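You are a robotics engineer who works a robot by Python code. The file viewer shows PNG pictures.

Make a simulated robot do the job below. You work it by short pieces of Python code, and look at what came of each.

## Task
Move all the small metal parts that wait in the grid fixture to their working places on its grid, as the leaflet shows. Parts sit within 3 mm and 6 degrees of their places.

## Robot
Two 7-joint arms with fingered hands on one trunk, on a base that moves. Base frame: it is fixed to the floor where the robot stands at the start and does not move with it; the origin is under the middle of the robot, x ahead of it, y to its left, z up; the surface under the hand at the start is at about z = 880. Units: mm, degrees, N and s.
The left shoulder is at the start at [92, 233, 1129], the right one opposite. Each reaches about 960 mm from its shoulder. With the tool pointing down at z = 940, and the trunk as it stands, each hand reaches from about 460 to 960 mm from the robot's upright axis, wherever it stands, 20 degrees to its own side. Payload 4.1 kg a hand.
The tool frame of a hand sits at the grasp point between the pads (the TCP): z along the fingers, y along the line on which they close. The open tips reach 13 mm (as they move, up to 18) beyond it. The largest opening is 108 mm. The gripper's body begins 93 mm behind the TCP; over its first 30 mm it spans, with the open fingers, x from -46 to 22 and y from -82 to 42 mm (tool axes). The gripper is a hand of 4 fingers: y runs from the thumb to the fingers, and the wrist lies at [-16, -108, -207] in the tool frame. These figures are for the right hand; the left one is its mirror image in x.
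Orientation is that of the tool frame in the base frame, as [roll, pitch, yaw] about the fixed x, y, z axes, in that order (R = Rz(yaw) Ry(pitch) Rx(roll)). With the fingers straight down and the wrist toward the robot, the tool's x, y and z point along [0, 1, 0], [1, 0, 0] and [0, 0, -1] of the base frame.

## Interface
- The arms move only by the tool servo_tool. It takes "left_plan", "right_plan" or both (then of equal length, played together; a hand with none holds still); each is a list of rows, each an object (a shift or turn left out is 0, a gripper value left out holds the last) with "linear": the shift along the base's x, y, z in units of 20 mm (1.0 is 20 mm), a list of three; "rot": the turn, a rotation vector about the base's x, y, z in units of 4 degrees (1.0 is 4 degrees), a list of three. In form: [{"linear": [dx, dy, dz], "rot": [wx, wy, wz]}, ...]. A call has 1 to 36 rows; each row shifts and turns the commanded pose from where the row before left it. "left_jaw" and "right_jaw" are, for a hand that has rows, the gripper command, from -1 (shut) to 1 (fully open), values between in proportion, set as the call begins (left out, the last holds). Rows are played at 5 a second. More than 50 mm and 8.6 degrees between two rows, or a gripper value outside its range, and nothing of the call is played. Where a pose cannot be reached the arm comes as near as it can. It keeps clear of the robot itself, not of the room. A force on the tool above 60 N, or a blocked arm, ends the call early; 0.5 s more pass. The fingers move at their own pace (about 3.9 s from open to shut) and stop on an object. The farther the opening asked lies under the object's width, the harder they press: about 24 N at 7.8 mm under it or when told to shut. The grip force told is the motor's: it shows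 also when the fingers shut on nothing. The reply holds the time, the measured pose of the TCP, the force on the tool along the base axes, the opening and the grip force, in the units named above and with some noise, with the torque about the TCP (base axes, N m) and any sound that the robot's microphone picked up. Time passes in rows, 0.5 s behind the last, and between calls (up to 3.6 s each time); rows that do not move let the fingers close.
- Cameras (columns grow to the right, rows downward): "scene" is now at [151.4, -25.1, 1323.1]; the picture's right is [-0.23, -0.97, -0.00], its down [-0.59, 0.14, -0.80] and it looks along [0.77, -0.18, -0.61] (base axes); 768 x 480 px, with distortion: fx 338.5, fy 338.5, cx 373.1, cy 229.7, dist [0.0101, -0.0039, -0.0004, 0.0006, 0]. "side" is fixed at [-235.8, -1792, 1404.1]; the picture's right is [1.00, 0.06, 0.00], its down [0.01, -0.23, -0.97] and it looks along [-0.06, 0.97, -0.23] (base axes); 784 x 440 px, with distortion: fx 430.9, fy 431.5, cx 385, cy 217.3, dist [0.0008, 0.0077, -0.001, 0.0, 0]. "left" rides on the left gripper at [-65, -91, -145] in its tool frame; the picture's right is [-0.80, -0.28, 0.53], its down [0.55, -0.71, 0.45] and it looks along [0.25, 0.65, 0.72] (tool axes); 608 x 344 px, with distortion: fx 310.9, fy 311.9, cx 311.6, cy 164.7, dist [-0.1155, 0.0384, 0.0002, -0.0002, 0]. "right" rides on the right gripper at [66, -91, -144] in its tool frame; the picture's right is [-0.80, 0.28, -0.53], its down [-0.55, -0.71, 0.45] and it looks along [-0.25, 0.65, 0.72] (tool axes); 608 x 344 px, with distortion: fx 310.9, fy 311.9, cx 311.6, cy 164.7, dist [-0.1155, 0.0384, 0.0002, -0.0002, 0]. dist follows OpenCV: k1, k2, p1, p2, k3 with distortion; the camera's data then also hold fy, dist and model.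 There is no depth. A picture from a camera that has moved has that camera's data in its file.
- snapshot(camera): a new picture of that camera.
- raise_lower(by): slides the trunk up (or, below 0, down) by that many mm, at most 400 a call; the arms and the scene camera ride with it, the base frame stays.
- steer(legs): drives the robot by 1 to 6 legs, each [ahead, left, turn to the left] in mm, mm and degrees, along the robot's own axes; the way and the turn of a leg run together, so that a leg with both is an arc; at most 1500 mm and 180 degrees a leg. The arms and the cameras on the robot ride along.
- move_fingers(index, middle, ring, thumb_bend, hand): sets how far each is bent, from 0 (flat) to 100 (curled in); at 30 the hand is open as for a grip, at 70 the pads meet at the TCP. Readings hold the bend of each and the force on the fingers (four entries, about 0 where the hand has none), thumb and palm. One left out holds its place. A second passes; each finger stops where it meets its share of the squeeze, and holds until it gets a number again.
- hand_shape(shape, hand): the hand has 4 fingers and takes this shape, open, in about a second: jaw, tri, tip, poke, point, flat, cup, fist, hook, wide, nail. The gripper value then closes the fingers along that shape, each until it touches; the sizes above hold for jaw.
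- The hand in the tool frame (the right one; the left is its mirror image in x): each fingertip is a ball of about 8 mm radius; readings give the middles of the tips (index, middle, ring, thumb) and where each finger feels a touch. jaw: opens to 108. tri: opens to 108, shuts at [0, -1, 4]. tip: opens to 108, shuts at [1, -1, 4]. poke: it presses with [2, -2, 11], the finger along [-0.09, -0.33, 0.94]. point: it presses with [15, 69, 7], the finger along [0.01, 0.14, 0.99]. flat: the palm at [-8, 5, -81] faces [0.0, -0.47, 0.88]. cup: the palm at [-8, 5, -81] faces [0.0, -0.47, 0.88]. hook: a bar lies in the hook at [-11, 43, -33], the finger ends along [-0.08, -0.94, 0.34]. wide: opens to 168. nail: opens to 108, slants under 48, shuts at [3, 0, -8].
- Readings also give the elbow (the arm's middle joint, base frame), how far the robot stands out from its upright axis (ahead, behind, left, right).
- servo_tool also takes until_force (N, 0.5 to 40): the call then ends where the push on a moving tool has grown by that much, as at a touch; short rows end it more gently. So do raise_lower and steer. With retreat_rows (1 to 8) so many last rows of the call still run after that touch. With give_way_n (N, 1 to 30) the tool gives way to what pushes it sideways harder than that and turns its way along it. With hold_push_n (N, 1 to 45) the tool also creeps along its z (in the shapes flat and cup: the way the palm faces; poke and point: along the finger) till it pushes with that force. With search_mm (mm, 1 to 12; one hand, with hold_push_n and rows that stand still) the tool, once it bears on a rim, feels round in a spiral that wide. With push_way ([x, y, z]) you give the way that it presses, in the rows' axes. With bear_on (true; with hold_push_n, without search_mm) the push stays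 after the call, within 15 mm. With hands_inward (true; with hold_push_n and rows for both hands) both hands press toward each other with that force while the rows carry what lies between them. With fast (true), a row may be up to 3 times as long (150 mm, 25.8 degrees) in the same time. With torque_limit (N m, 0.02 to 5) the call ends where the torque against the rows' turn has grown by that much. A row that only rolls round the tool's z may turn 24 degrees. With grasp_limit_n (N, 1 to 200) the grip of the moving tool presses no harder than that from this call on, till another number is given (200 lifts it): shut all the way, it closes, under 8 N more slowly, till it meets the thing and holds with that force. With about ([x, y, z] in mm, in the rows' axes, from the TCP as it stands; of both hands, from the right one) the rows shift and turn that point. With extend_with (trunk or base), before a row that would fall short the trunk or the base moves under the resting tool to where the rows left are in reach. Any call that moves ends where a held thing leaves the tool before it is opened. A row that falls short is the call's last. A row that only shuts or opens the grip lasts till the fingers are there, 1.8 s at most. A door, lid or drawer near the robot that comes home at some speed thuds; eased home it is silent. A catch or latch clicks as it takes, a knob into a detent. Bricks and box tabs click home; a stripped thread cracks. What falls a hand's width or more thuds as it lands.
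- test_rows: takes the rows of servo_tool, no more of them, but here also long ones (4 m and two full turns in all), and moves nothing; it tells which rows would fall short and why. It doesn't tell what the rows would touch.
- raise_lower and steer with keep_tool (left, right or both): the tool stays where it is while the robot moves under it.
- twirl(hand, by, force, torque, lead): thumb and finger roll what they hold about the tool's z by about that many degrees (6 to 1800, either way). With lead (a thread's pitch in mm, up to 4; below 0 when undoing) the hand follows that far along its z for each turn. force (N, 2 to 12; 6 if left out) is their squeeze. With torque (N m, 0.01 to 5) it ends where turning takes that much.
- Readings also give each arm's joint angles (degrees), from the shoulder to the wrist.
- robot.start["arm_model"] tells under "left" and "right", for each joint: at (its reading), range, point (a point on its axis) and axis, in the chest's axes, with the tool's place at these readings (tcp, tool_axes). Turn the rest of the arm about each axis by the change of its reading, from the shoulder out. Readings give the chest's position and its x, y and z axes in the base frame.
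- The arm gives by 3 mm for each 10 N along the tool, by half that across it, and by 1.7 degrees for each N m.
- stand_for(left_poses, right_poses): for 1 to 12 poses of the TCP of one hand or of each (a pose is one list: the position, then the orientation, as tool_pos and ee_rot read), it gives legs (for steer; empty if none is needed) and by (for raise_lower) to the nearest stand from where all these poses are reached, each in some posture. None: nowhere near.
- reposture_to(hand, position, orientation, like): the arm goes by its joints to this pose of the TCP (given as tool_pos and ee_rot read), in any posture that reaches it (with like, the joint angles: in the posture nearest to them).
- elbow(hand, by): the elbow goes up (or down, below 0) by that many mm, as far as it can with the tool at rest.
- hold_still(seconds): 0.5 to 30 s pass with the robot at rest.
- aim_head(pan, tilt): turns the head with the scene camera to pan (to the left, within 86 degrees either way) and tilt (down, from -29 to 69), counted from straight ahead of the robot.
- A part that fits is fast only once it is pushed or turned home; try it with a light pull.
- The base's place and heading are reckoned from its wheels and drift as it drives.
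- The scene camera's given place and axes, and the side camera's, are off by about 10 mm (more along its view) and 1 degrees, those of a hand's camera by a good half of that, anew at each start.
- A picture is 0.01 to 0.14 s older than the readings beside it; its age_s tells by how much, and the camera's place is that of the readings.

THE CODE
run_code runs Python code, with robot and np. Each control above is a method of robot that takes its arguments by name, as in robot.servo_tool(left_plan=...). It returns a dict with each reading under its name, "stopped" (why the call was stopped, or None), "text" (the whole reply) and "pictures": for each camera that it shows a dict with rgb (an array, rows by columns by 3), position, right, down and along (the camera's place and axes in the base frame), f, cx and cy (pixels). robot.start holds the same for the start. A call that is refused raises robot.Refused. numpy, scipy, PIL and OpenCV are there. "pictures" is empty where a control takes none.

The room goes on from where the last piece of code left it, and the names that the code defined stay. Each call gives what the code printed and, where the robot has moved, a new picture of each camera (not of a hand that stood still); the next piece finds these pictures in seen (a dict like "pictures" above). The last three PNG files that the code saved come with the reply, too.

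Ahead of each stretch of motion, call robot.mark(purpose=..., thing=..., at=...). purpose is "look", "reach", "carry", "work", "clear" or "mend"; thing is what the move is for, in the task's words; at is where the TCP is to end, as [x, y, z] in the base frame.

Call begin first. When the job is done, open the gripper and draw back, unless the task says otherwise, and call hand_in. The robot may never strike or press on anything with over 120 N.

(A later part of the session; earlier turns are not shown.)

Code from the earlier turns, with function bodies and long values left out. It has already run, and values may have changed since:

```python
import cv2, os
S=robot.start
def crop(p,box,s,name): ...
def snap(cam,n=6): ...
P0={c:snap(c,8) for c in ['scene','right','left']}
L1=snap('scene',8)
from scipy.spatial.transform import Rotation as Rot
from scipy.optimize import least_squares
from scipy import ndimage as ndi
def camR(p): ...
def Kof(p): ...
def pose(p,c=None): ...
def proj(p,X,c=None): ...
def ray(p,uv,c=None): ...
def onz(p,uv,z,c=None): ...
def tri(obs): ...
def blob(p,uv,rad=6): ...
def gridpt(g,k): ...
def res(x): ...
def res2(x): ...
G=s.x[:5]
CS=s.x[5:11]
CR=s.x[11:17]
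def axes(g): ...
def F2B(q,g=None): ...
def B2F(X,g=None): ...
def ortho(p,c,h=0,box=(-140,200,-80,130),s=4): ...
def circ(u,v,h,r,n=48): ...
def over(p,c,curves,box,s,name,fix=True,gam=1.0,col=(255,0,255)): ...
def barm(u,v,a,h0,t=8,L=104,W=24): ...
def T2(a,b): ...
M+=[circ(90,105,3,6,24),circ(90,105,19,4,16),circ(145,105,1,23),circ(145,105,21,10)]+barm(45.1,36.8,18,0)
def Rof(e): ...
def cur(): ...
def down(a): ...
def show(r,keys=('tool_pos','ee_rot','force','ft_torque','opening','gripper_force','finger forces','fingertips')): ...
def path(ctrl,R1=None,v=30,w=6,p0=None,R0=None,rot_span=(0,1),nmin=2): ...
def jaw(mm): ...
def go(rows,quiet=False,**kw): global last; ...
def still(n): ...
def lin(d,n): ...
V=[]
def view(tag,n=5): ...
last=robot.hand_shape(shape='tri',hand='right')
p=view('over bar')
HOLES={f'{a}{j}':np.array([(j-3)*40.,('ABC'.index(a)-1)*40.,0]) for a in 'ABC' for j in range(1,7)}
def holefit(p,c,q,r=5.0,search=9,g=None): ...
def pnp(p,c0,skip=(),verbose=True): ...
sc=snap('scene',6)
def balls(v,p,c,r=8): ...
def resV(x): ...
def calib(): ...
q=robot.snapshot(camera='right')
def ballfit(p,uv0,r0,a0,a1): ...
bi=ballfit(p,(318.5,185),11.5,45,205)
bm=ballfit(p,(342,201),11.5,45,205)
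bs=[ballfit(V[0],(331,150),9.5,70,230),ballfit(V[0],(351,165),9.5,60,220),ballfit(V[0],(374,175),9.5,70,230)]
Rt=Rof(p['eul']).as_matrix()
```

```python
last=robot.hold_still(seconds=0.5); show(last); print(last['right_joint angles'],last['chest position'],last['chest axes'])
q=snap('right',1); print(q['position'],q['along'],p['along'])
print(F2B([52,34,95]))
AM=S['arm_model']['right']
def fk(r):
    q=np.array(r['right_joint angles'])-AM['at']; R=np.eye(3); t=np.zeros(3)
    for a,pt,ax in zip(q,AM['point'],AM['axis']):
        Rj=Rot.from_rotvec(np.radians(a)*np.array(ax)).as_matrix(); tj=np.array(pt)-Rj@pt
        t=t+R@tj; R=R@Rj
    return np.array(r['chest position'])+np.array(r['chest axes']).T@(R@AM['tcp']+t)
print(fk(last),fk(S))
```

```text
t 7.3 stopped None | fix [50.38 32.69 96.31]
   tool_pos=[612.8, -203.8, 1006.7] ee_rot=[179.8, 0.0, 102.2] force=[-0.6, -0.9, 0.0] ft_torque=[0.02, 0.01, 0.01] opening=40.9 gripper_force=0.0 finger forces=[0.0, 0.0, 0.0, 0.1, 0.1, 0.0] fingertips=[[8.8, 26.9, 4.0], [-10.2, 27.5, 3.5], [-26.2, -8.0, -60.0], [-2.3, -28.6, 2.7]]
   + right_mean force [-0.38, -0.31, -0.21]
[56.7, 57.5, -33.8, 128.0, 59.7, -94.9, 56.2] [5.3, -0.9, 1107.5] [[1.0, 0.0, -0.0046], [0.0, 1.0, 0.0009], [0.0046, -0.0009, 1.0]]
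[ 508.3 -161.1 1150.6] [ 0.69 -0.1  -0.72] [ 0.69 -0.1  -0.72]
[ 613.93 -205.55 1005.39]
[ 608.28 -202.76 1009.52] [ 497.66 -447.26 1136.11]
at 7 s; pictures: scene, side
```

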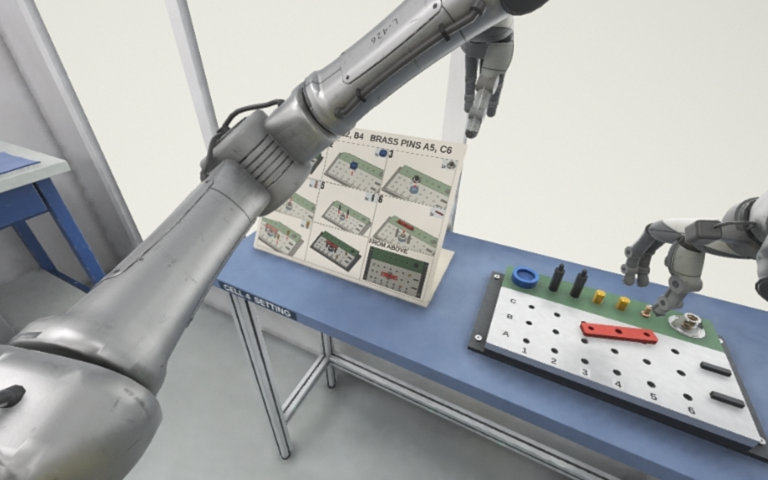

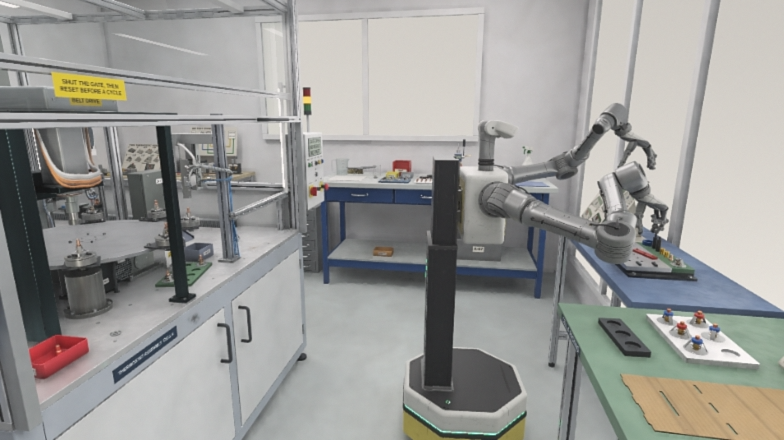

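```python
pnp(V[0],CR,skip=('A4','C3','C4','C5'))
x=calib()
p=V[1]
tcp_f=np.array([48.9,33.8,95.6])
Tct=p['Rf'].T@(tcp_f-p['tf']); print(Tct)
Rct0=camR(p).T@Rof(p['eul']).as_matrix()
Rct=Rot.from_rotvec(np.radians(x[7:10])).as_matrix().T@Rct0
# keep grid yaw from the two-view fit, origin so that reading and vision agree here
G=G.copy(); G[3]=x[3]; G[:3]+=p['tcp']-F2B(tcp_f); print(G)
def c_of(p):
    eu,ev=axes(G); R_=np.array([eu,ev,[0,0,1]]).T@p['Rf']; R0=camR(p)
    return np.r_[R0.T@(F2B(p['tf'])-p['position']),np.degrees(Rot.from_matrix(R0.T@R_).as_rotvec())]
CR=c_of(p); CS=c_of(sc); print(CR,CS)
def tool_f(p): return p['tf']+p['Rf']@Tct, p['Rf']@Rct
def tilt_of(Rm):
    return np.array([np.degrees(Rm[0,2]),np.degrees(Rm[1,2]),np.degrees(np.arctan2(-Rm[0,1],Rm[1,1]))])
def look(tag,skip=(),n=4):
    global CR
    p=view(tag,n); c=pnp(p,CR,skip=skip); t,Rm=tool_f(p); p['t']=t; p['Rm']=Rm
    if len(p['holes'])>=5: CR=c
    print('  tool by vision',t,'lean u,v / yaw',tilt_of(Rm),' vision-reading',t-B2F(p['tcp']))
    return p
def FV(d): return F2B(d)-G[:3]
def via(p,pts):
    return [cur()[0]+FV(np.array(q,float)-p['t']) for q in pts]
SK=('C3','C4','C5')
p=look('over bar 2',SK)
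go(path(via(p,[[45,37,60],[44.3,37,24]]),down(18.1),v=20))
p=look('at bar',SK)
over(p,p['c'],barm(44.8,36.95,18.1,0,8,100,22),(170,130,430,344),5,'a.png')
sc=snap('scene',4); pnp(sc,CS,skip=SK); crop(sc,(540,260,700,380),8,'b.png')
```

```text
pnp 8 rms 0.02 r 4.93 c [-4.   -1.87  6.81 -0.02  0.24 -0.4 ]
G [ 591.28 -157.15  914.33   -6.33] CR [ 3.18 -2.7   9.2  -0.25  0.34  0.04] cost 9.58326077601153 sd [2.44 3.89 4.82 0.23 3.48 3.71 4.09 0.16 0.12 0.17]
[[ 0.29 -0.03 -0.22  0.05  0.02 -0.01]
 [-0.27  0.02  0.24 -0.05 -0.02  0.01]]
[  4.86  34.89 173.03]
[ 584.4  -152.07  911.4    -6.33   40.  ]
[-5.29 -1.22  6.39 -0.38  0.29  0.03] [  4.02  -7.52 -12.68  -0.     1.15   0.7 ]
pnp 12 rms 0.06 r 5.00 c [-5.49 -1.26  5.94 -0.35  0.33  0.03]
  tool by vision [48.28 32.99 95.65] lean u,v / yaw [-0.01  0.13 18.5 ]  vision-reading [-0.   -0.95  0.35]
t 8.9 stopped None | fix [44.32 38.83 24.6 ]
   tool_pos=[618.1, -200.4, 936.0] ee_rot=[179.8, 0.0, 101.7] force=[-0.2, 1.0, 0.0] ft_torque=[0.01, 0.01, 0.0] opening=40.9 gripper_force=0.0 finger forces=[0.0, 0.1, 0.0, 0.0, 0.0, 0.0] fingertips=[[8.8, 26.9, 4.0], [-10.2, 27.5, 3.5], [-26.2, -8.0, -60.0], [-2.3, -28.6, 2.7]]
   + right joints allow a turn about the tool's z of [110.0, -230.0]
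pnp 10 rms 0.07 r 5.04 c [-4.7  -0.48  6.7  -0.38  0.26 -0.  ]
  tool by vision [44.61 36.61 24.54] lean u,v / yaw [-0.1  -0.07 18.03]  vision-reading [ 0.29 -2.21 -0.06]
pnp 15 rms 0.06 r 4.59 c [  4.26  -7.54 -12.79  -0.01   1.14   0.71]
at 9 s; pictures: scene, right, side, a.png, b.png
```

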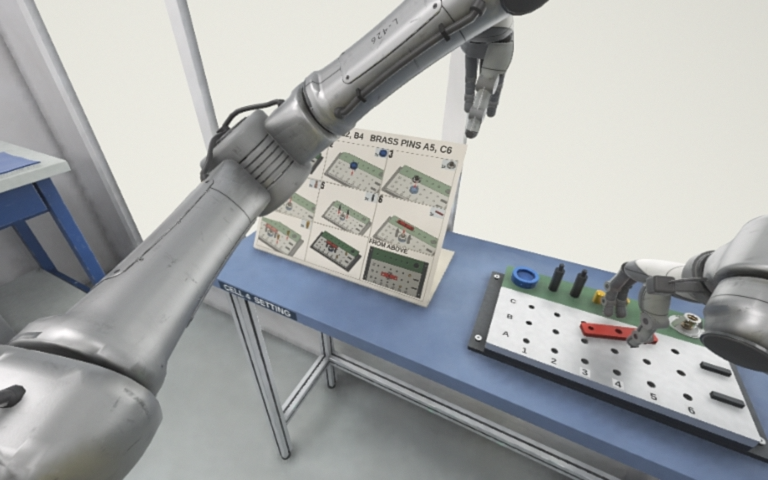

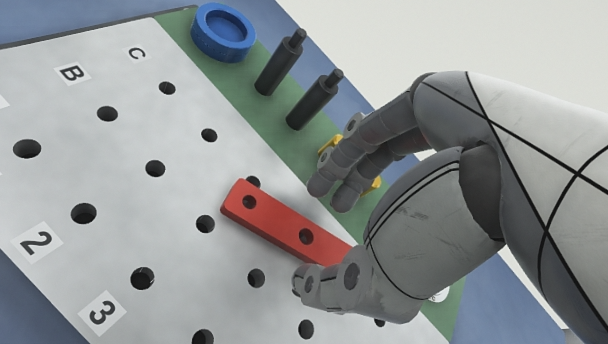

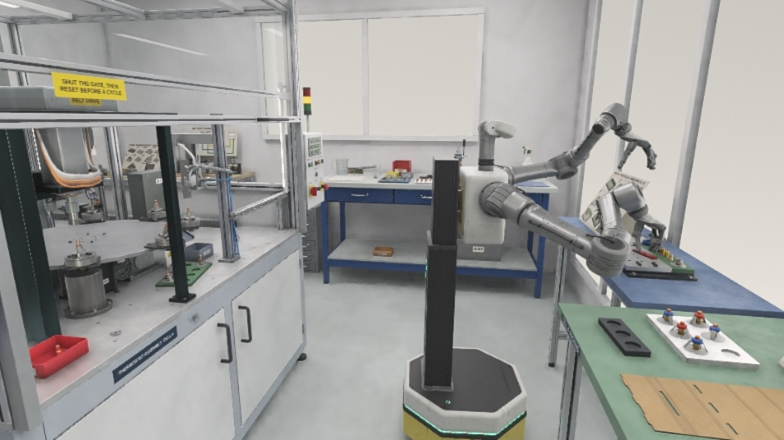

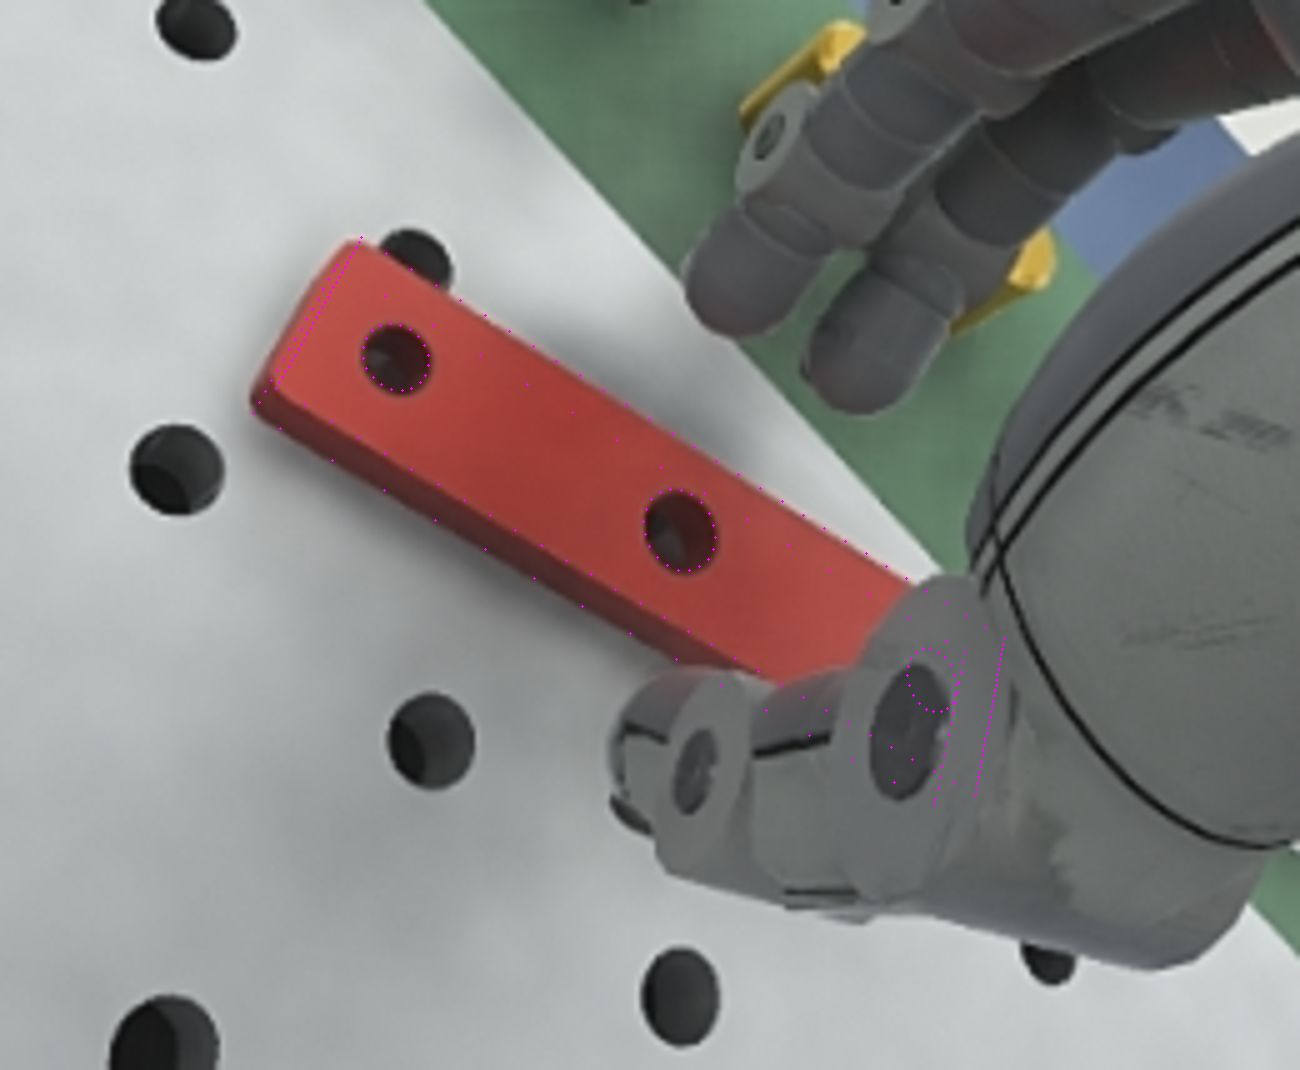

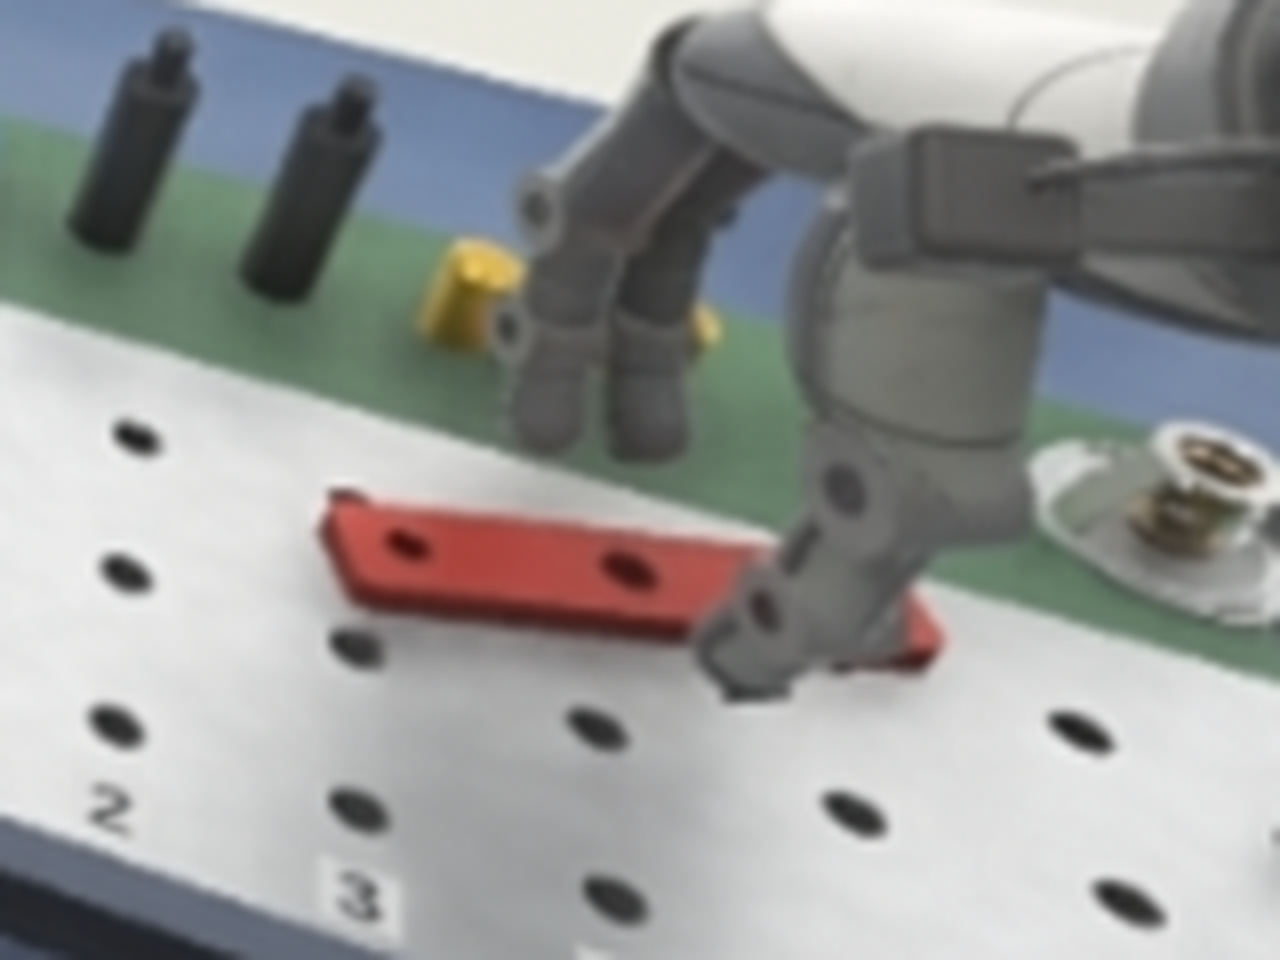

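```python
def steps(dz,dxy=(0,0),nxy=2):
    rows=[]
    for i,z in enumerate(dz):
        d=FV([dxy[0]/nxy if i<nxy else 0,dxy[1]/nxy if i<nxy else 0,z]); rows.append({'linear':(d/20).tolist()})
    return rows
go(steps([-2.5,-3.5,-2.5,-1.5]+[-.6]*8,(-.4,.7)),right_jaw=jaw(32),until_force=2.0)
p=look('bar touch',SK)
over(p,p['c'],barm(44.8,36.95,18.1,0,8,100,22),(170,130,430,344),5,'a.png');
```

```text
t 11.2 stopped stopped in row 9 (right hand): the force on the tool changed by as much as was asked; the commanded pose now lies on the row's line, as far along as the tool got | fix [44.7  38.06 13.9 ]
   tool_pos=[617.3, -200.7, 925.3] ee_rot=[179.8, 0.0, 101.7] force=[-0.2, 0.1, 0.7] ft_torque=[-0.02, -0.02, -0.02] opening=34.2 gripper_force=0.1 finger forces=[0.1, 0.3, 0.0, 0.1, 0.2, 0.0] fingertips=[[9.0, 23.8, 4.4], [-9.8, 24.5, 4.3], [-26.2, -8.0, -60.0], [-2.3, -23.9, 3.2]]
   + right_touch [None, [-14.5, 21.6, 13.1], None, None]
   + right joints allow a turn about the tool's z of [110.0, -230.0]
   + stopped in row 9 (right hand) the force on the tool changed by as much as was asked; the commanded pose now lies on the row's line, as far along as the tool got
pnp 10 rms 0.07 r 5.05 c [-4.8  -0.25  5.71 -0.36  0.19  0.05]
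  tool by vision [44.26 37.53 13.09] lean u,v / yaw [-0.09 -0.07 18.06]  vision-reading [-0.45 -0.53 -0.81]
at 11 s; pictures: scene, right, side, a.png
```

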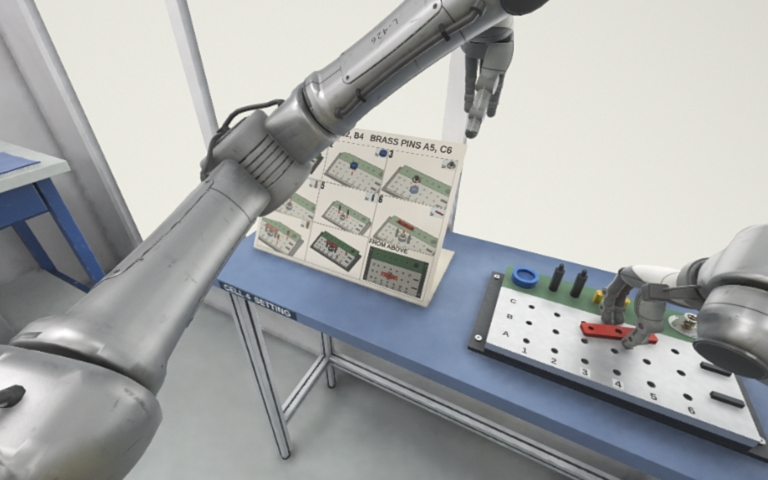

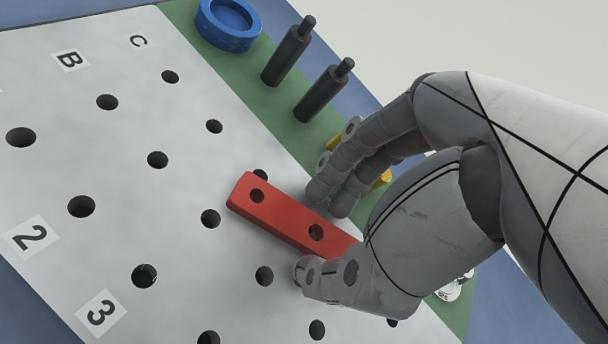

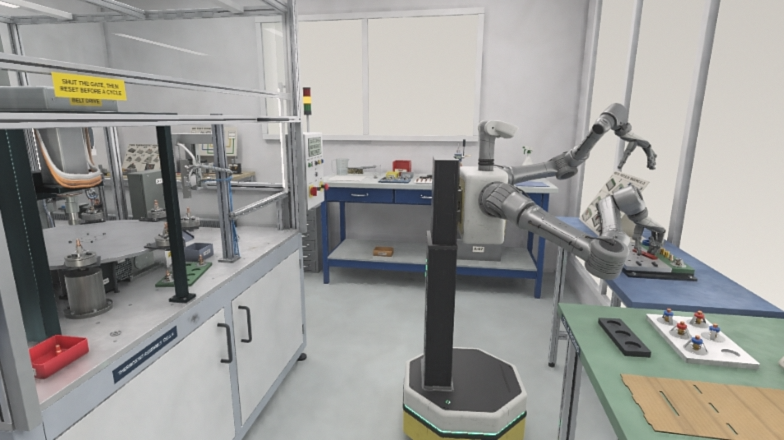

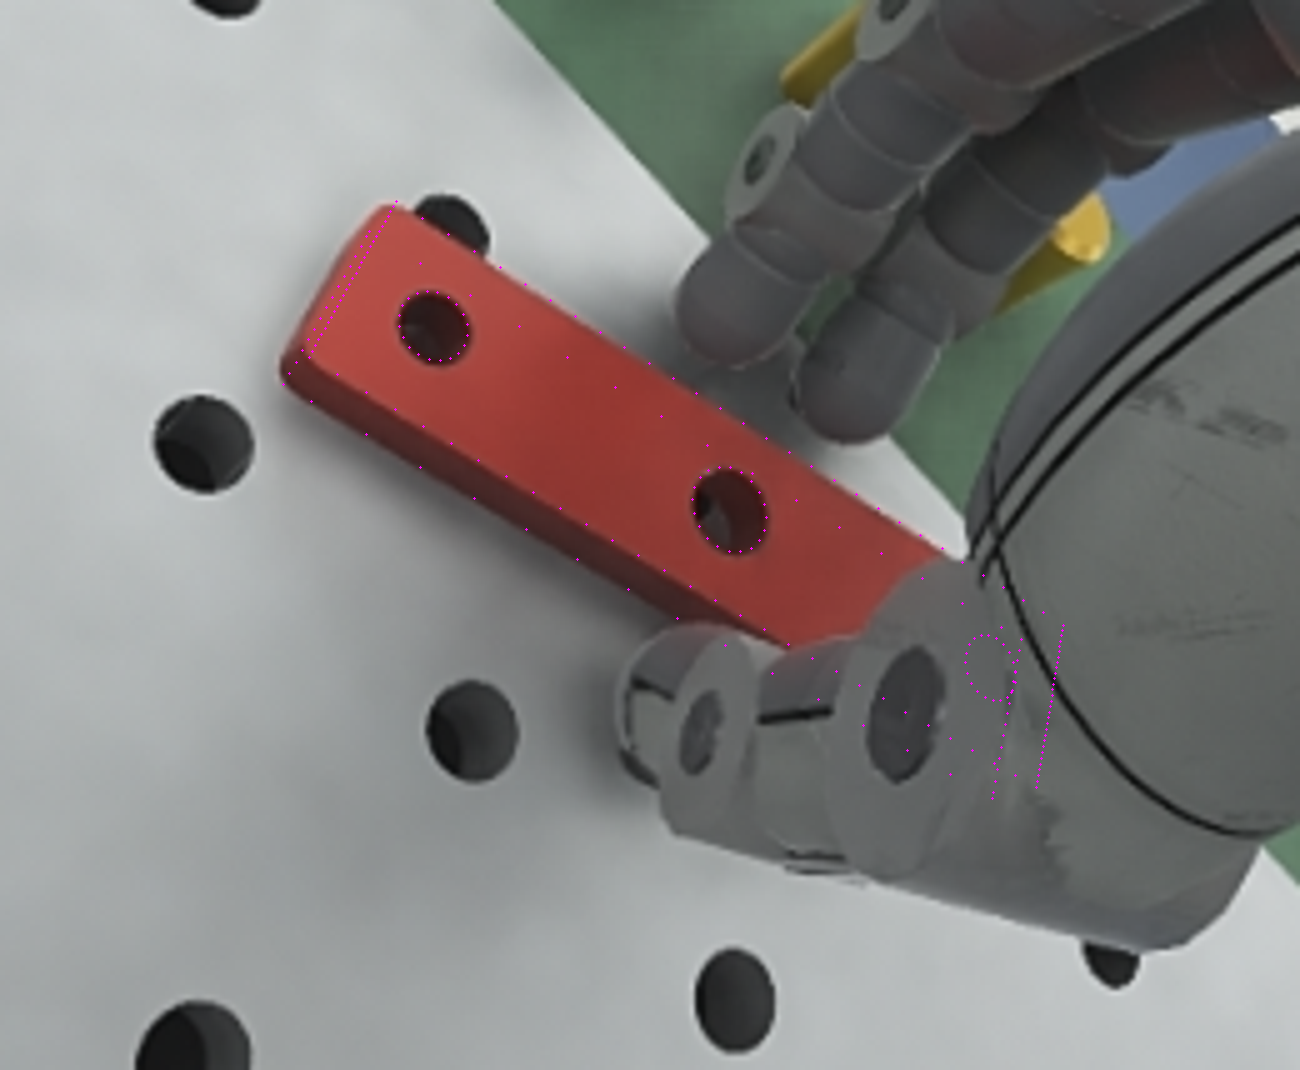

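```python
def show(r,keys=('tool_pos','ee_rot','force','ft_torque','opening','gripper_force','finger forces','fingertips')):
    print('t',r['t'],'stopped',r['stopped'],'| fix',B2F(r['right_tool_pos']))
    std=set(S.keys())
    print('  ',' '.join(f"{k}={r.get('right_'+k)}" for k in keys))
    for k in r:
        if k not in std and not k.startswith(('left','stopped','right joints')): print('   +',k,r[k])
go(still(3),right_jaw=-1,grasp_limit_n=8)
p=look('bar grip',SK)
over(p,p['c'],barm(44.8,36.95,18.1,0,8,100,22),(170,130,430,344),5,'a.png');
```

```text
t 13.3 stopped None | fix [44.7  38.06 14.4 ]
   tool_pos=[617.3, -200.7, 925.8] ee_rot=[179.9, 0.0, 101.7] force=[0.1, -0.5, 1.1] ft_torque=[-0.04, -0.01, 0.02] opening=17.2 gripper_force=8.0 finger forces=[3.4, 4.1, 0.1, 0.0, 8.0, 0.1] fingertips=[[9.0, 14.1, 4.1], [-10.7, 14.1, 4.1], [-26.1, -6.6, -69.1], [-0.8, -19.0, 2.5]]
   + right_mean force [-0.1, 0.03, 1.22]
   + right_touch [[9.1, 9.1, 4.8], [-10.6, 9.1, 4.8], None, [-0.5, -13.6, 5.9]]
pnp 10 rms 0.06 r 5.04 c [-4.77 -0.37  5.5  -0.37  0.22  0.05]
  tool by vision [44.28 37.51 13.8 ] lean u,v / yaw [-0.06 -0.09 18.04]  vision-reading [-0.42 -0.55 -0.6 ]
at 13 s; pictures: scene, right, side, a.png
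```

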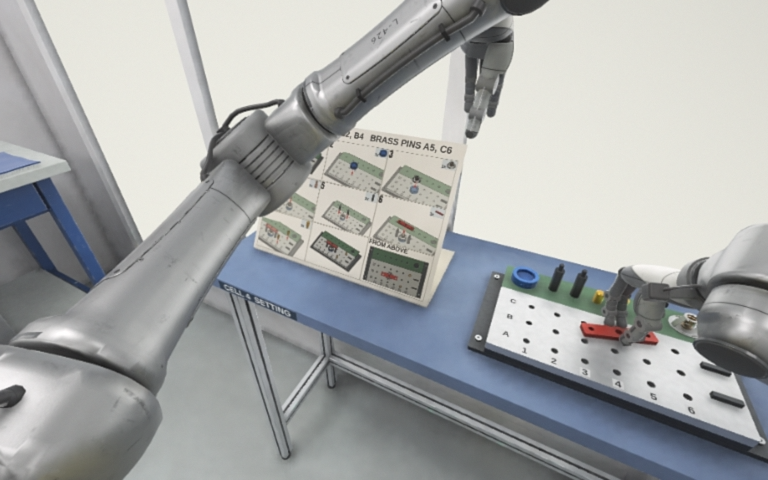

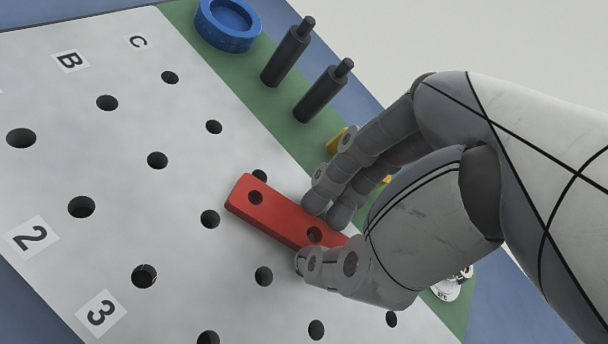

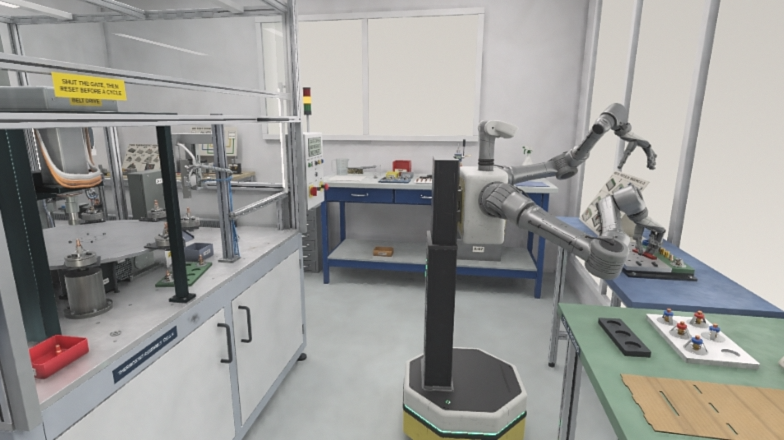

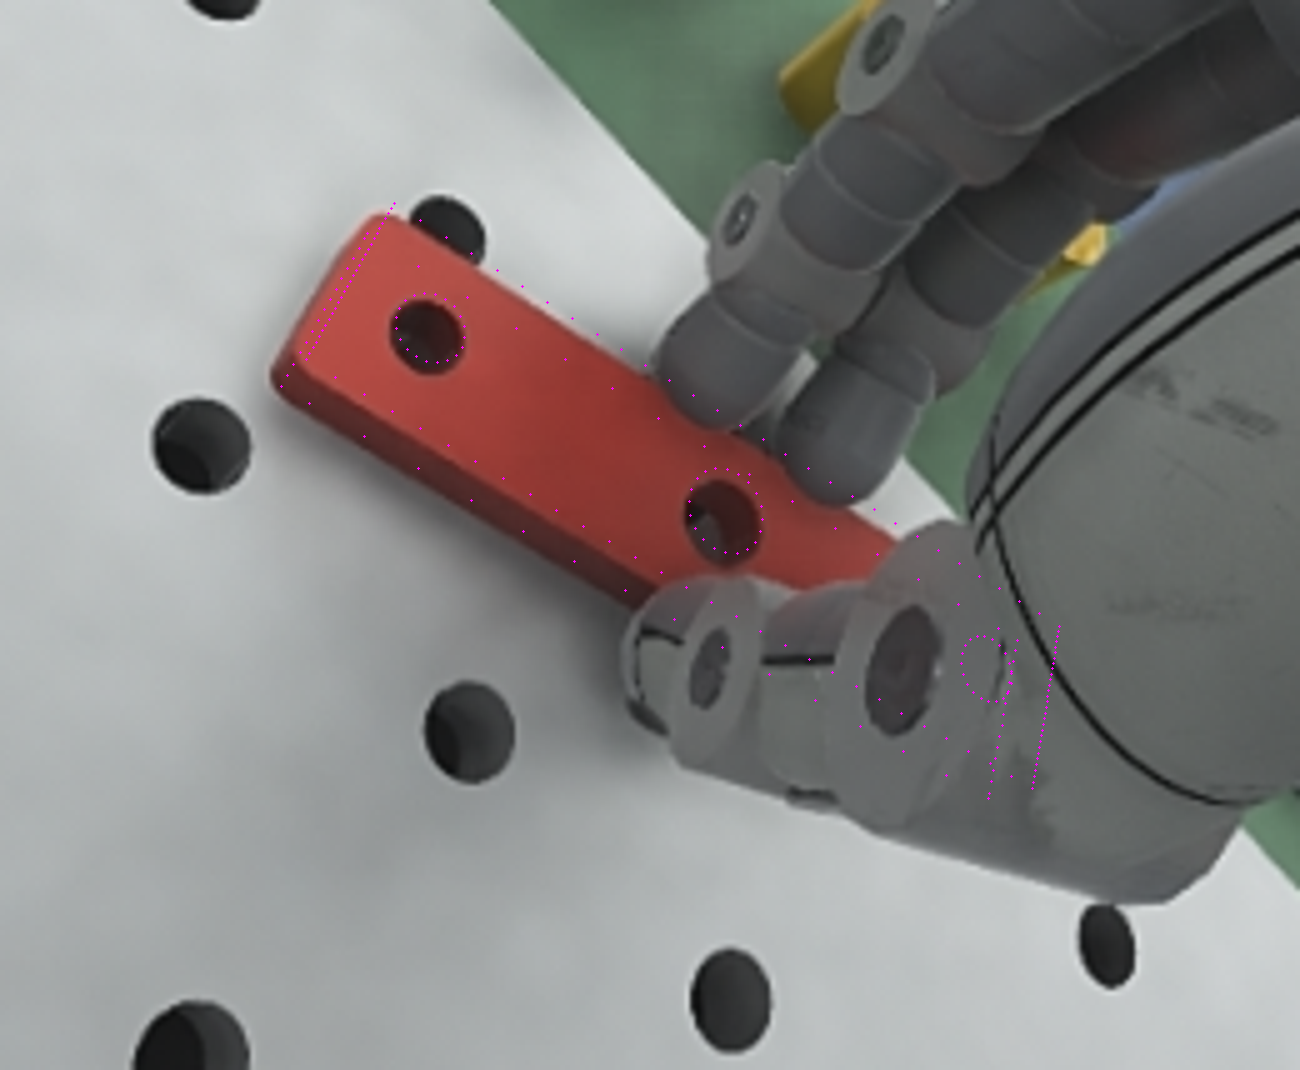

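```python
robot.mark(purpose='carry',thing='the red bar, aside to free B3 for the nest',at=F2B([112,2,14]).tolist())
t=p['t']
go(path(via(p,[t+[0,0,18],[112,2,32],[112,2,16.5]]),down(0),v=18))
SK=('B5','B6')
p=look('bar over park',SK)
over(p,p['c'],barm(p['t'][0]+.3,p['t'][1]-2,0,p['t'][2]-13.8,8,100,22),(170,130,430,344),5,'a.png');
```

```text
t 15.3 stopped None | fix [113.06   1.48  18.  ]
   tool_pos=[573.4, -264.6, 929.4] ee_rot=[-179.4, 0.1, 83.7] force=[0.5, 1.0, 3.8] ft_torque=[0.0, 0.05, -0.01] opening=11.4 gripper_force=7.6 finger forces=[2.8, 4.4, 0.0, 0.0, 7.8, 0.1] fingertips=[[10.5, 10.7, 4.1], [-10.3, 11.3, 3.8], [-26.9, -3.9, -71.7], [0.9, -14.7, 3.0]]
   + right_touch [[9.2, 4.2, 5.3], [-9.9, 5.0, 4.7], None, [-3.7, -14.7, 11.5]]
pnp 12 rms 0.06 r 5.04 c [-5.67  0.28  5.8   0.14  0.25  0.06]
  tool by vision [110.99   2.49  18.56] lean u,v / yaw [-0.13 -0.19  0.32]  vision-reading [-2.06  1.02  0.56]
at 15 s; pictures: scene, right, side, a.png
```

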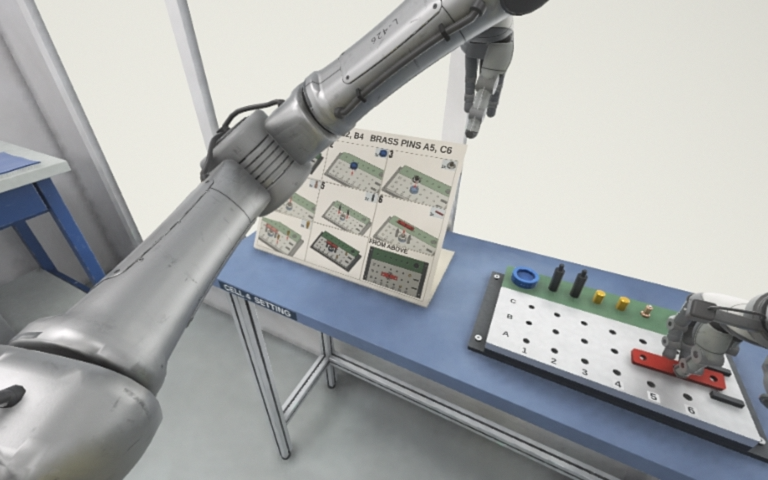

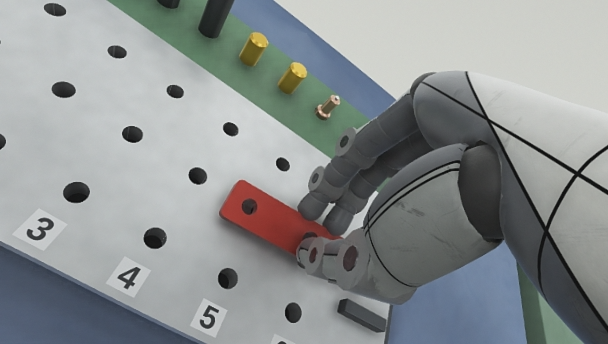

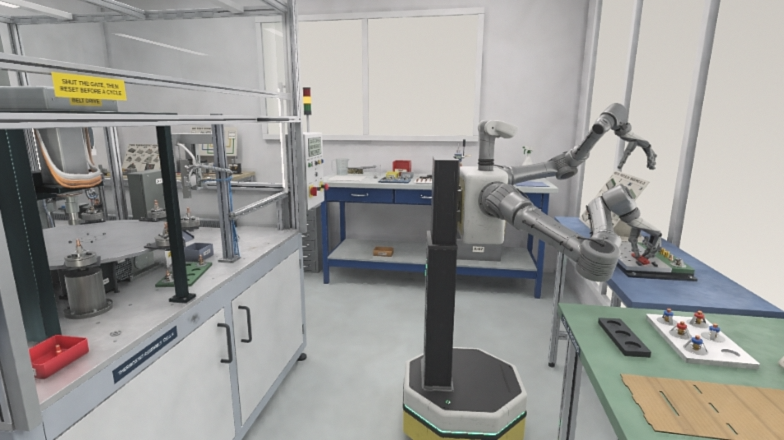

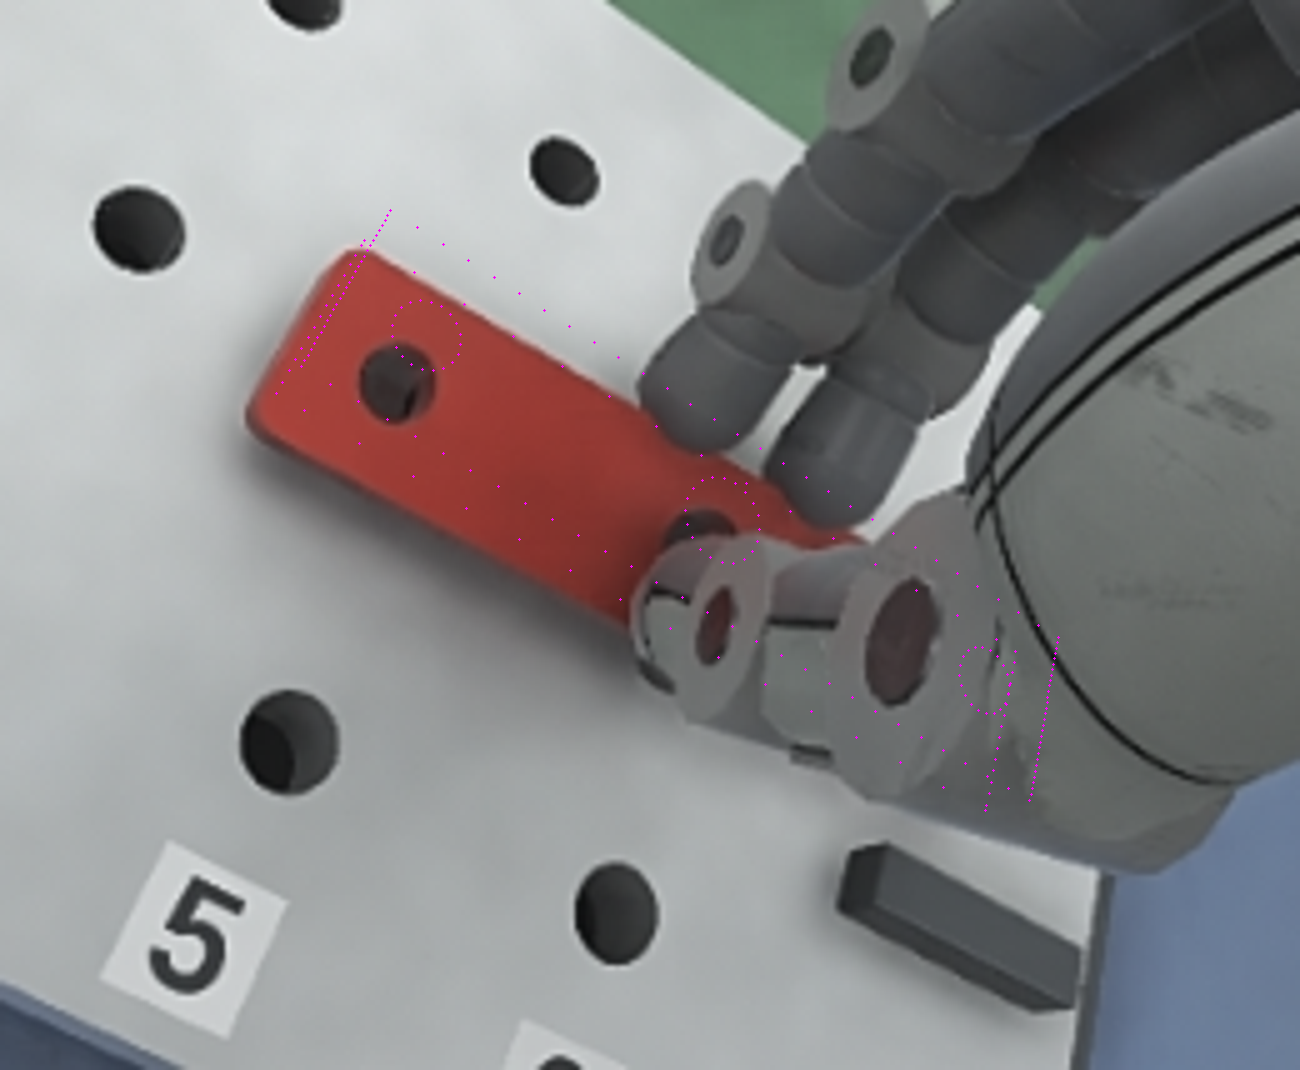

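```python
robot.mark(purpose='clear',thing='the red bar',at=F2B([111,2,45]).tolist())
go(steps([0,0,.5,1,1.5]),right_jaw=jaw(28))
p=look('bar parked',SK)
over(p,p['c'],barm(111,-3,0,0,8,100,22),(170,130,430,344),5,'a.png');
```

```text
t 18.0 stopped None | fix [113.11   1.89  18.3 ]
   tool_pos=[573.8, -264.7, 929.7] ee_rot=[-179.3, 0.2, 83.8] force=[0.5, 0.0, -0.4] ft_torque=[0.0, 0.0, 0.01] opening=29.2 gripper_force=0.1 finger forces=[0.0, 0.0, 0.0, 0.0, 0.0, 0.0] fingertips=[[9.7, 21.9, 4.4], [-10.2, 22.3, 4.4], [-26.9, -7.2, -59.9], [-0.7, -23.3, 2.2]]
pnp 11 rms 0.06 r 5.05 c [-5.55 -0.74  6.27 -0.34  0.2   0.05]
  tool by vision [111.99   2.59  18.04] lean u,v / yaw [ 0.21 -0.69  0.08]  vision-reading [-1.12  0.71 -0.26]
at 18 s; pictures: scene, right, side, a.png
```

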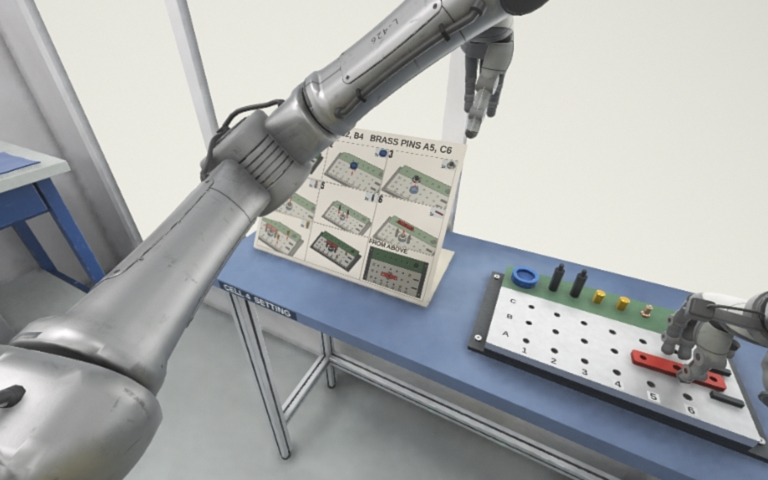

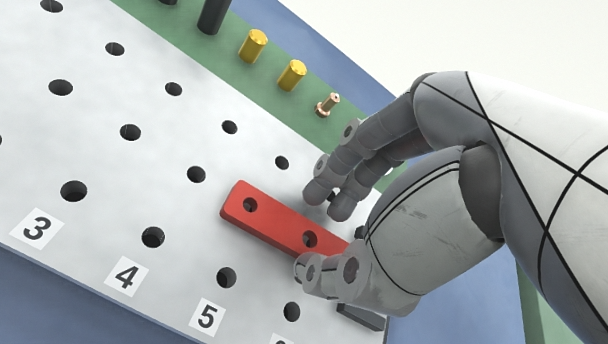

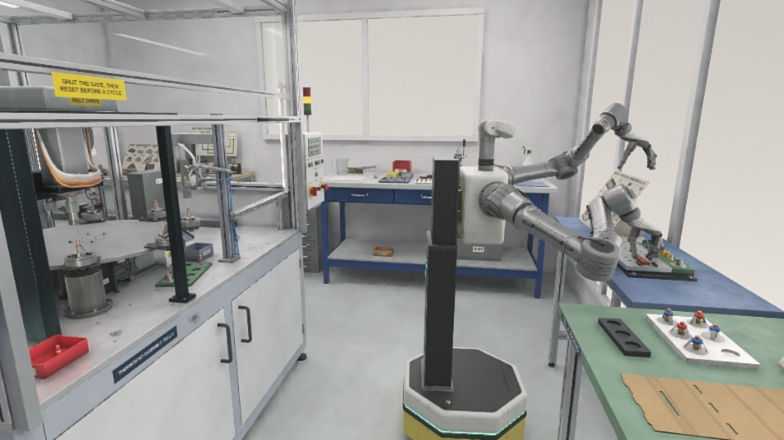

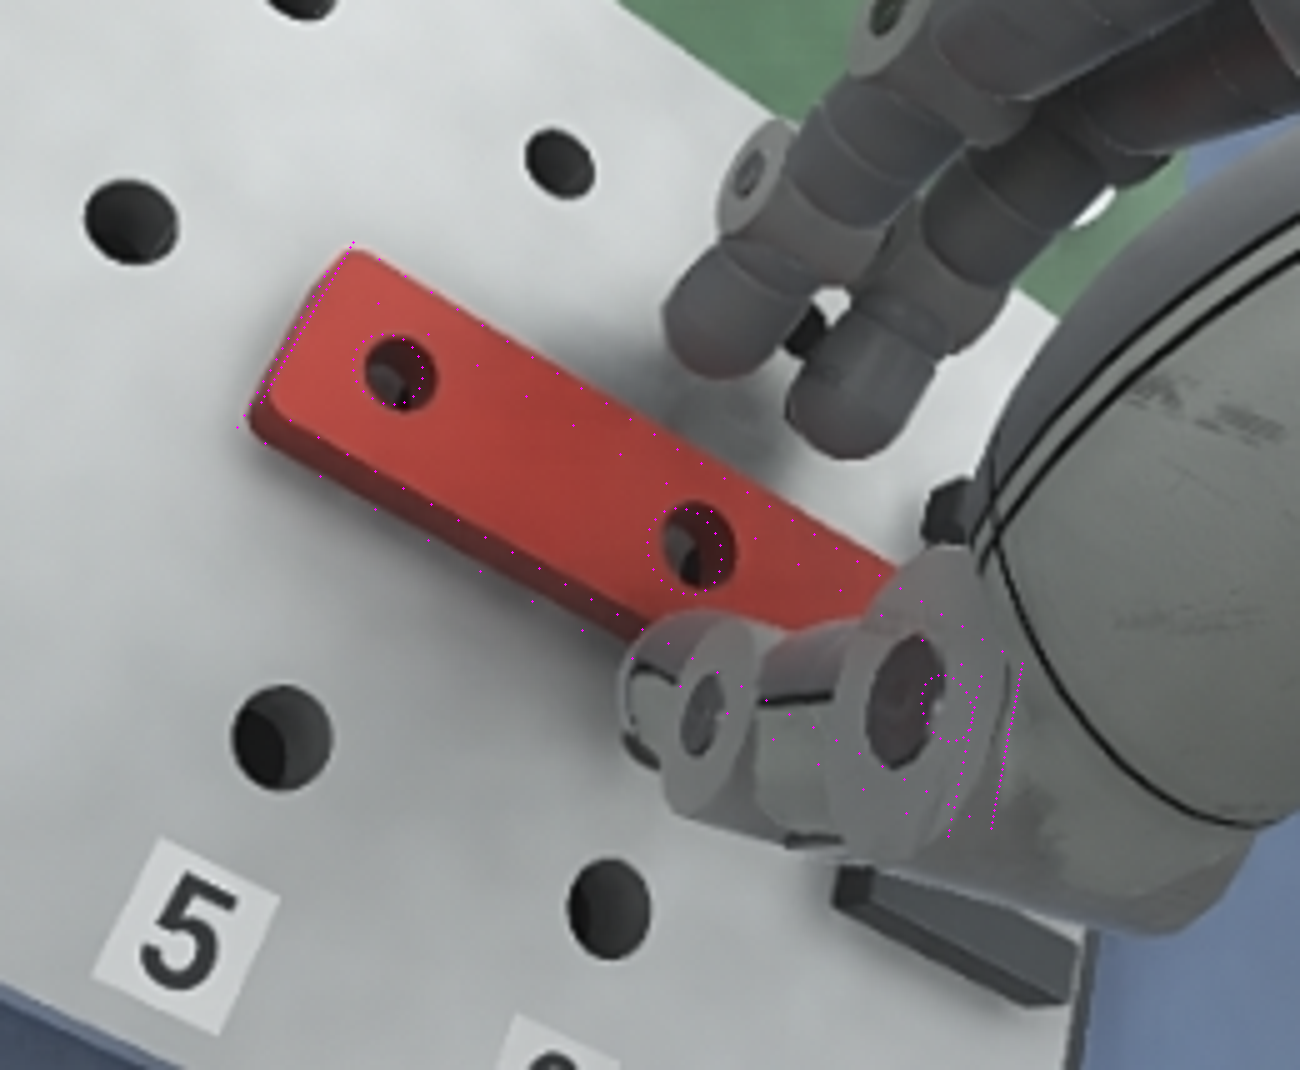

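```python
robot.mark(purpose='reach',thing='the blue nest',at=F2B([-100,106,14.5]).tolist())
go(path(via(p,[[110,3,70],[-30,40,105],[-100.5,104,95],[-100.5,106,42]]),down(0),v=38),right_jaw=jaw(58))
p=view('over nest'); 
# generic edge fitting
HANDPOLY=np.array([(608,60),(400,60),(335,110),(310,160),(296,205),(330,235),(290,245),(275,300),(268,344),(608,344)])
def handmask(poly=HANDPOLY):
    m=np.ones((344,608),np.uint8); cv2.fillPoly(m,[poly.astype(np.int32)],0); return m
def edgefit(p,model,x0,sig,mask=None,rng=(5,3,2,1.5),thr=3,verbose=True):
    img=ndi.gaussian_filter(p['rgb'].astype(float),(.6,.6,0)); x=np.array(x0,float); x0=np.array(x0,float); H,W=img.shape[:2]
    for r_ in rng:
        cs=model(x); U=np.vstack(cs); T=np.vstack([np.gradient(c,axis=0) for c in cs]); T/=np.linalg.norm(T,axis=1)[:,None]+1e-9; N=np.c_[-T[:,1],T[:,0]]
        ok=(U[:,0]>3)&(U[:,0]<W-4)&(U[:,1]>3)&(U[:,1]<H-4)
        if mask is not None: ok&=mask[np.clip(U[:,1],0,H-1).astype(int),np.clip(U[:,0],0,W-1).astype(int)]>0
        s_=np.arange(-r_,r_+.01,.1); X=U[:,0:1]+N[:,0:1]*s_; Y=U[:,1:2]+N[:,1:2]*s_
        I=np.stack([ndi.map_coordinates(img[...,k],[Y,X],order=3,mode='nearest') for k in range(3)],-1)
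        g=np.linalg.norm(np.gradient(I,.1,axis=1),axis=2); j=g.argmax(1); ok&=(j>0)&(j<len(s_)-1)&(g.max(1)>thr)
        E=U+N*s_[j][:,None]
        f=lambda x:np.r_[(((np.vstack(model(x))-E)*N).sum(1)[ok])/.4,(x-x0)/sig]
        s=least_squares(f,x,loss='cauchy',f_scale=1.5); x=s.x
    rr=f(x)[:ok.sum()]*.4
    if verbose: print('  edgefit',x,'n',ok.sum(),'mad %.2f'%np.median(np.abs(rr)),'sd',np.sqrt(np.diag(np.linalg.pinv(s.jac.T@s.jac))))
    return x
def seg(a,b,n=40): return np.linspace(np.array(a,float),np.array(b,float),n)
def pf(p,X,c): return proj(p,F2B(X),c)
for v in V[3:5]+V[7:8]:
    c=v['c']; print(v['tag'])
    edgefit(v,lambda x:[pf(v,seg([-130,x[0],0],[180,x[0],0],90),c),pf(v,seg([x[1],-60,0],[x[1],66,0]),c),pf(v,seg([x[2],74,0],[x[2],135,0]),c),pf(v,seg([-130,x[3],0],[180,x[3],0],90),c)],[70,-135,-135,140],np.ones(4)*5,handmask())
v=V[3]; edgefit(v,lambda x:[pf(v,circ(-100,105,x[0],x[1]),v['c']),pf(v,circ(-100,105,x[0],x[2]),v['c'])],[18,22,15.3],np.ones(3)*3,rng=(2,1.5))
PLATE=[seg([-130,70,0],[180,70,0],90),seg([-135,-60,0],[-135,135,0],60),seg([-130,140,0],[180,140,0],90),seg([185,-60,0],[185,135,0],60)]
over(p,CR,PLATE+M[:9],(100,100,500,344),4,'a.png');
```

```text
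t 21.1 stopped None | fix [-101.26  104.97   42.3 ]
   tool_pos=[699.9, -63.0, 953.7] ee_rot=[179.6, -0.2, 83.7] force=[0.5, 0.1, 0.1] ft_torque=[0.03, -0.01, -0.02] opening=55.5 gripper_force=0.1 finger forces=[0.0, 0.0, 0.0, 0.1, 0.0, 0.1] fingertips=[[10.6, 35.9, 5.8], [-9.9, 35.9, 4.2], [-26.9, -7.2, -59.9], [-3.7, -37.2, 3.2]]
at bar
  edgefit [  69.99 -135.11 -138.17  139.59] n 120 mad 0.10 sd [0.06 0.06 0.08 0.14]
bar touch
  edgefit [  69.94 -135.11 -135.    139.56] n 92 mad 0.10 sd [0.06 0.06 5.   0.16]
bar parked
  edgefit [  70.01 -135.   -135.    139.63] n 78 mad 0.09 sd [0.06 5.   5.   0.12]
  edgefit [15.33 22.82 15.64] n 74 mad 0.20 sd [0.07 0.08 0.1 ]
at 21 s; pictures: scene, right, side, a.png
```

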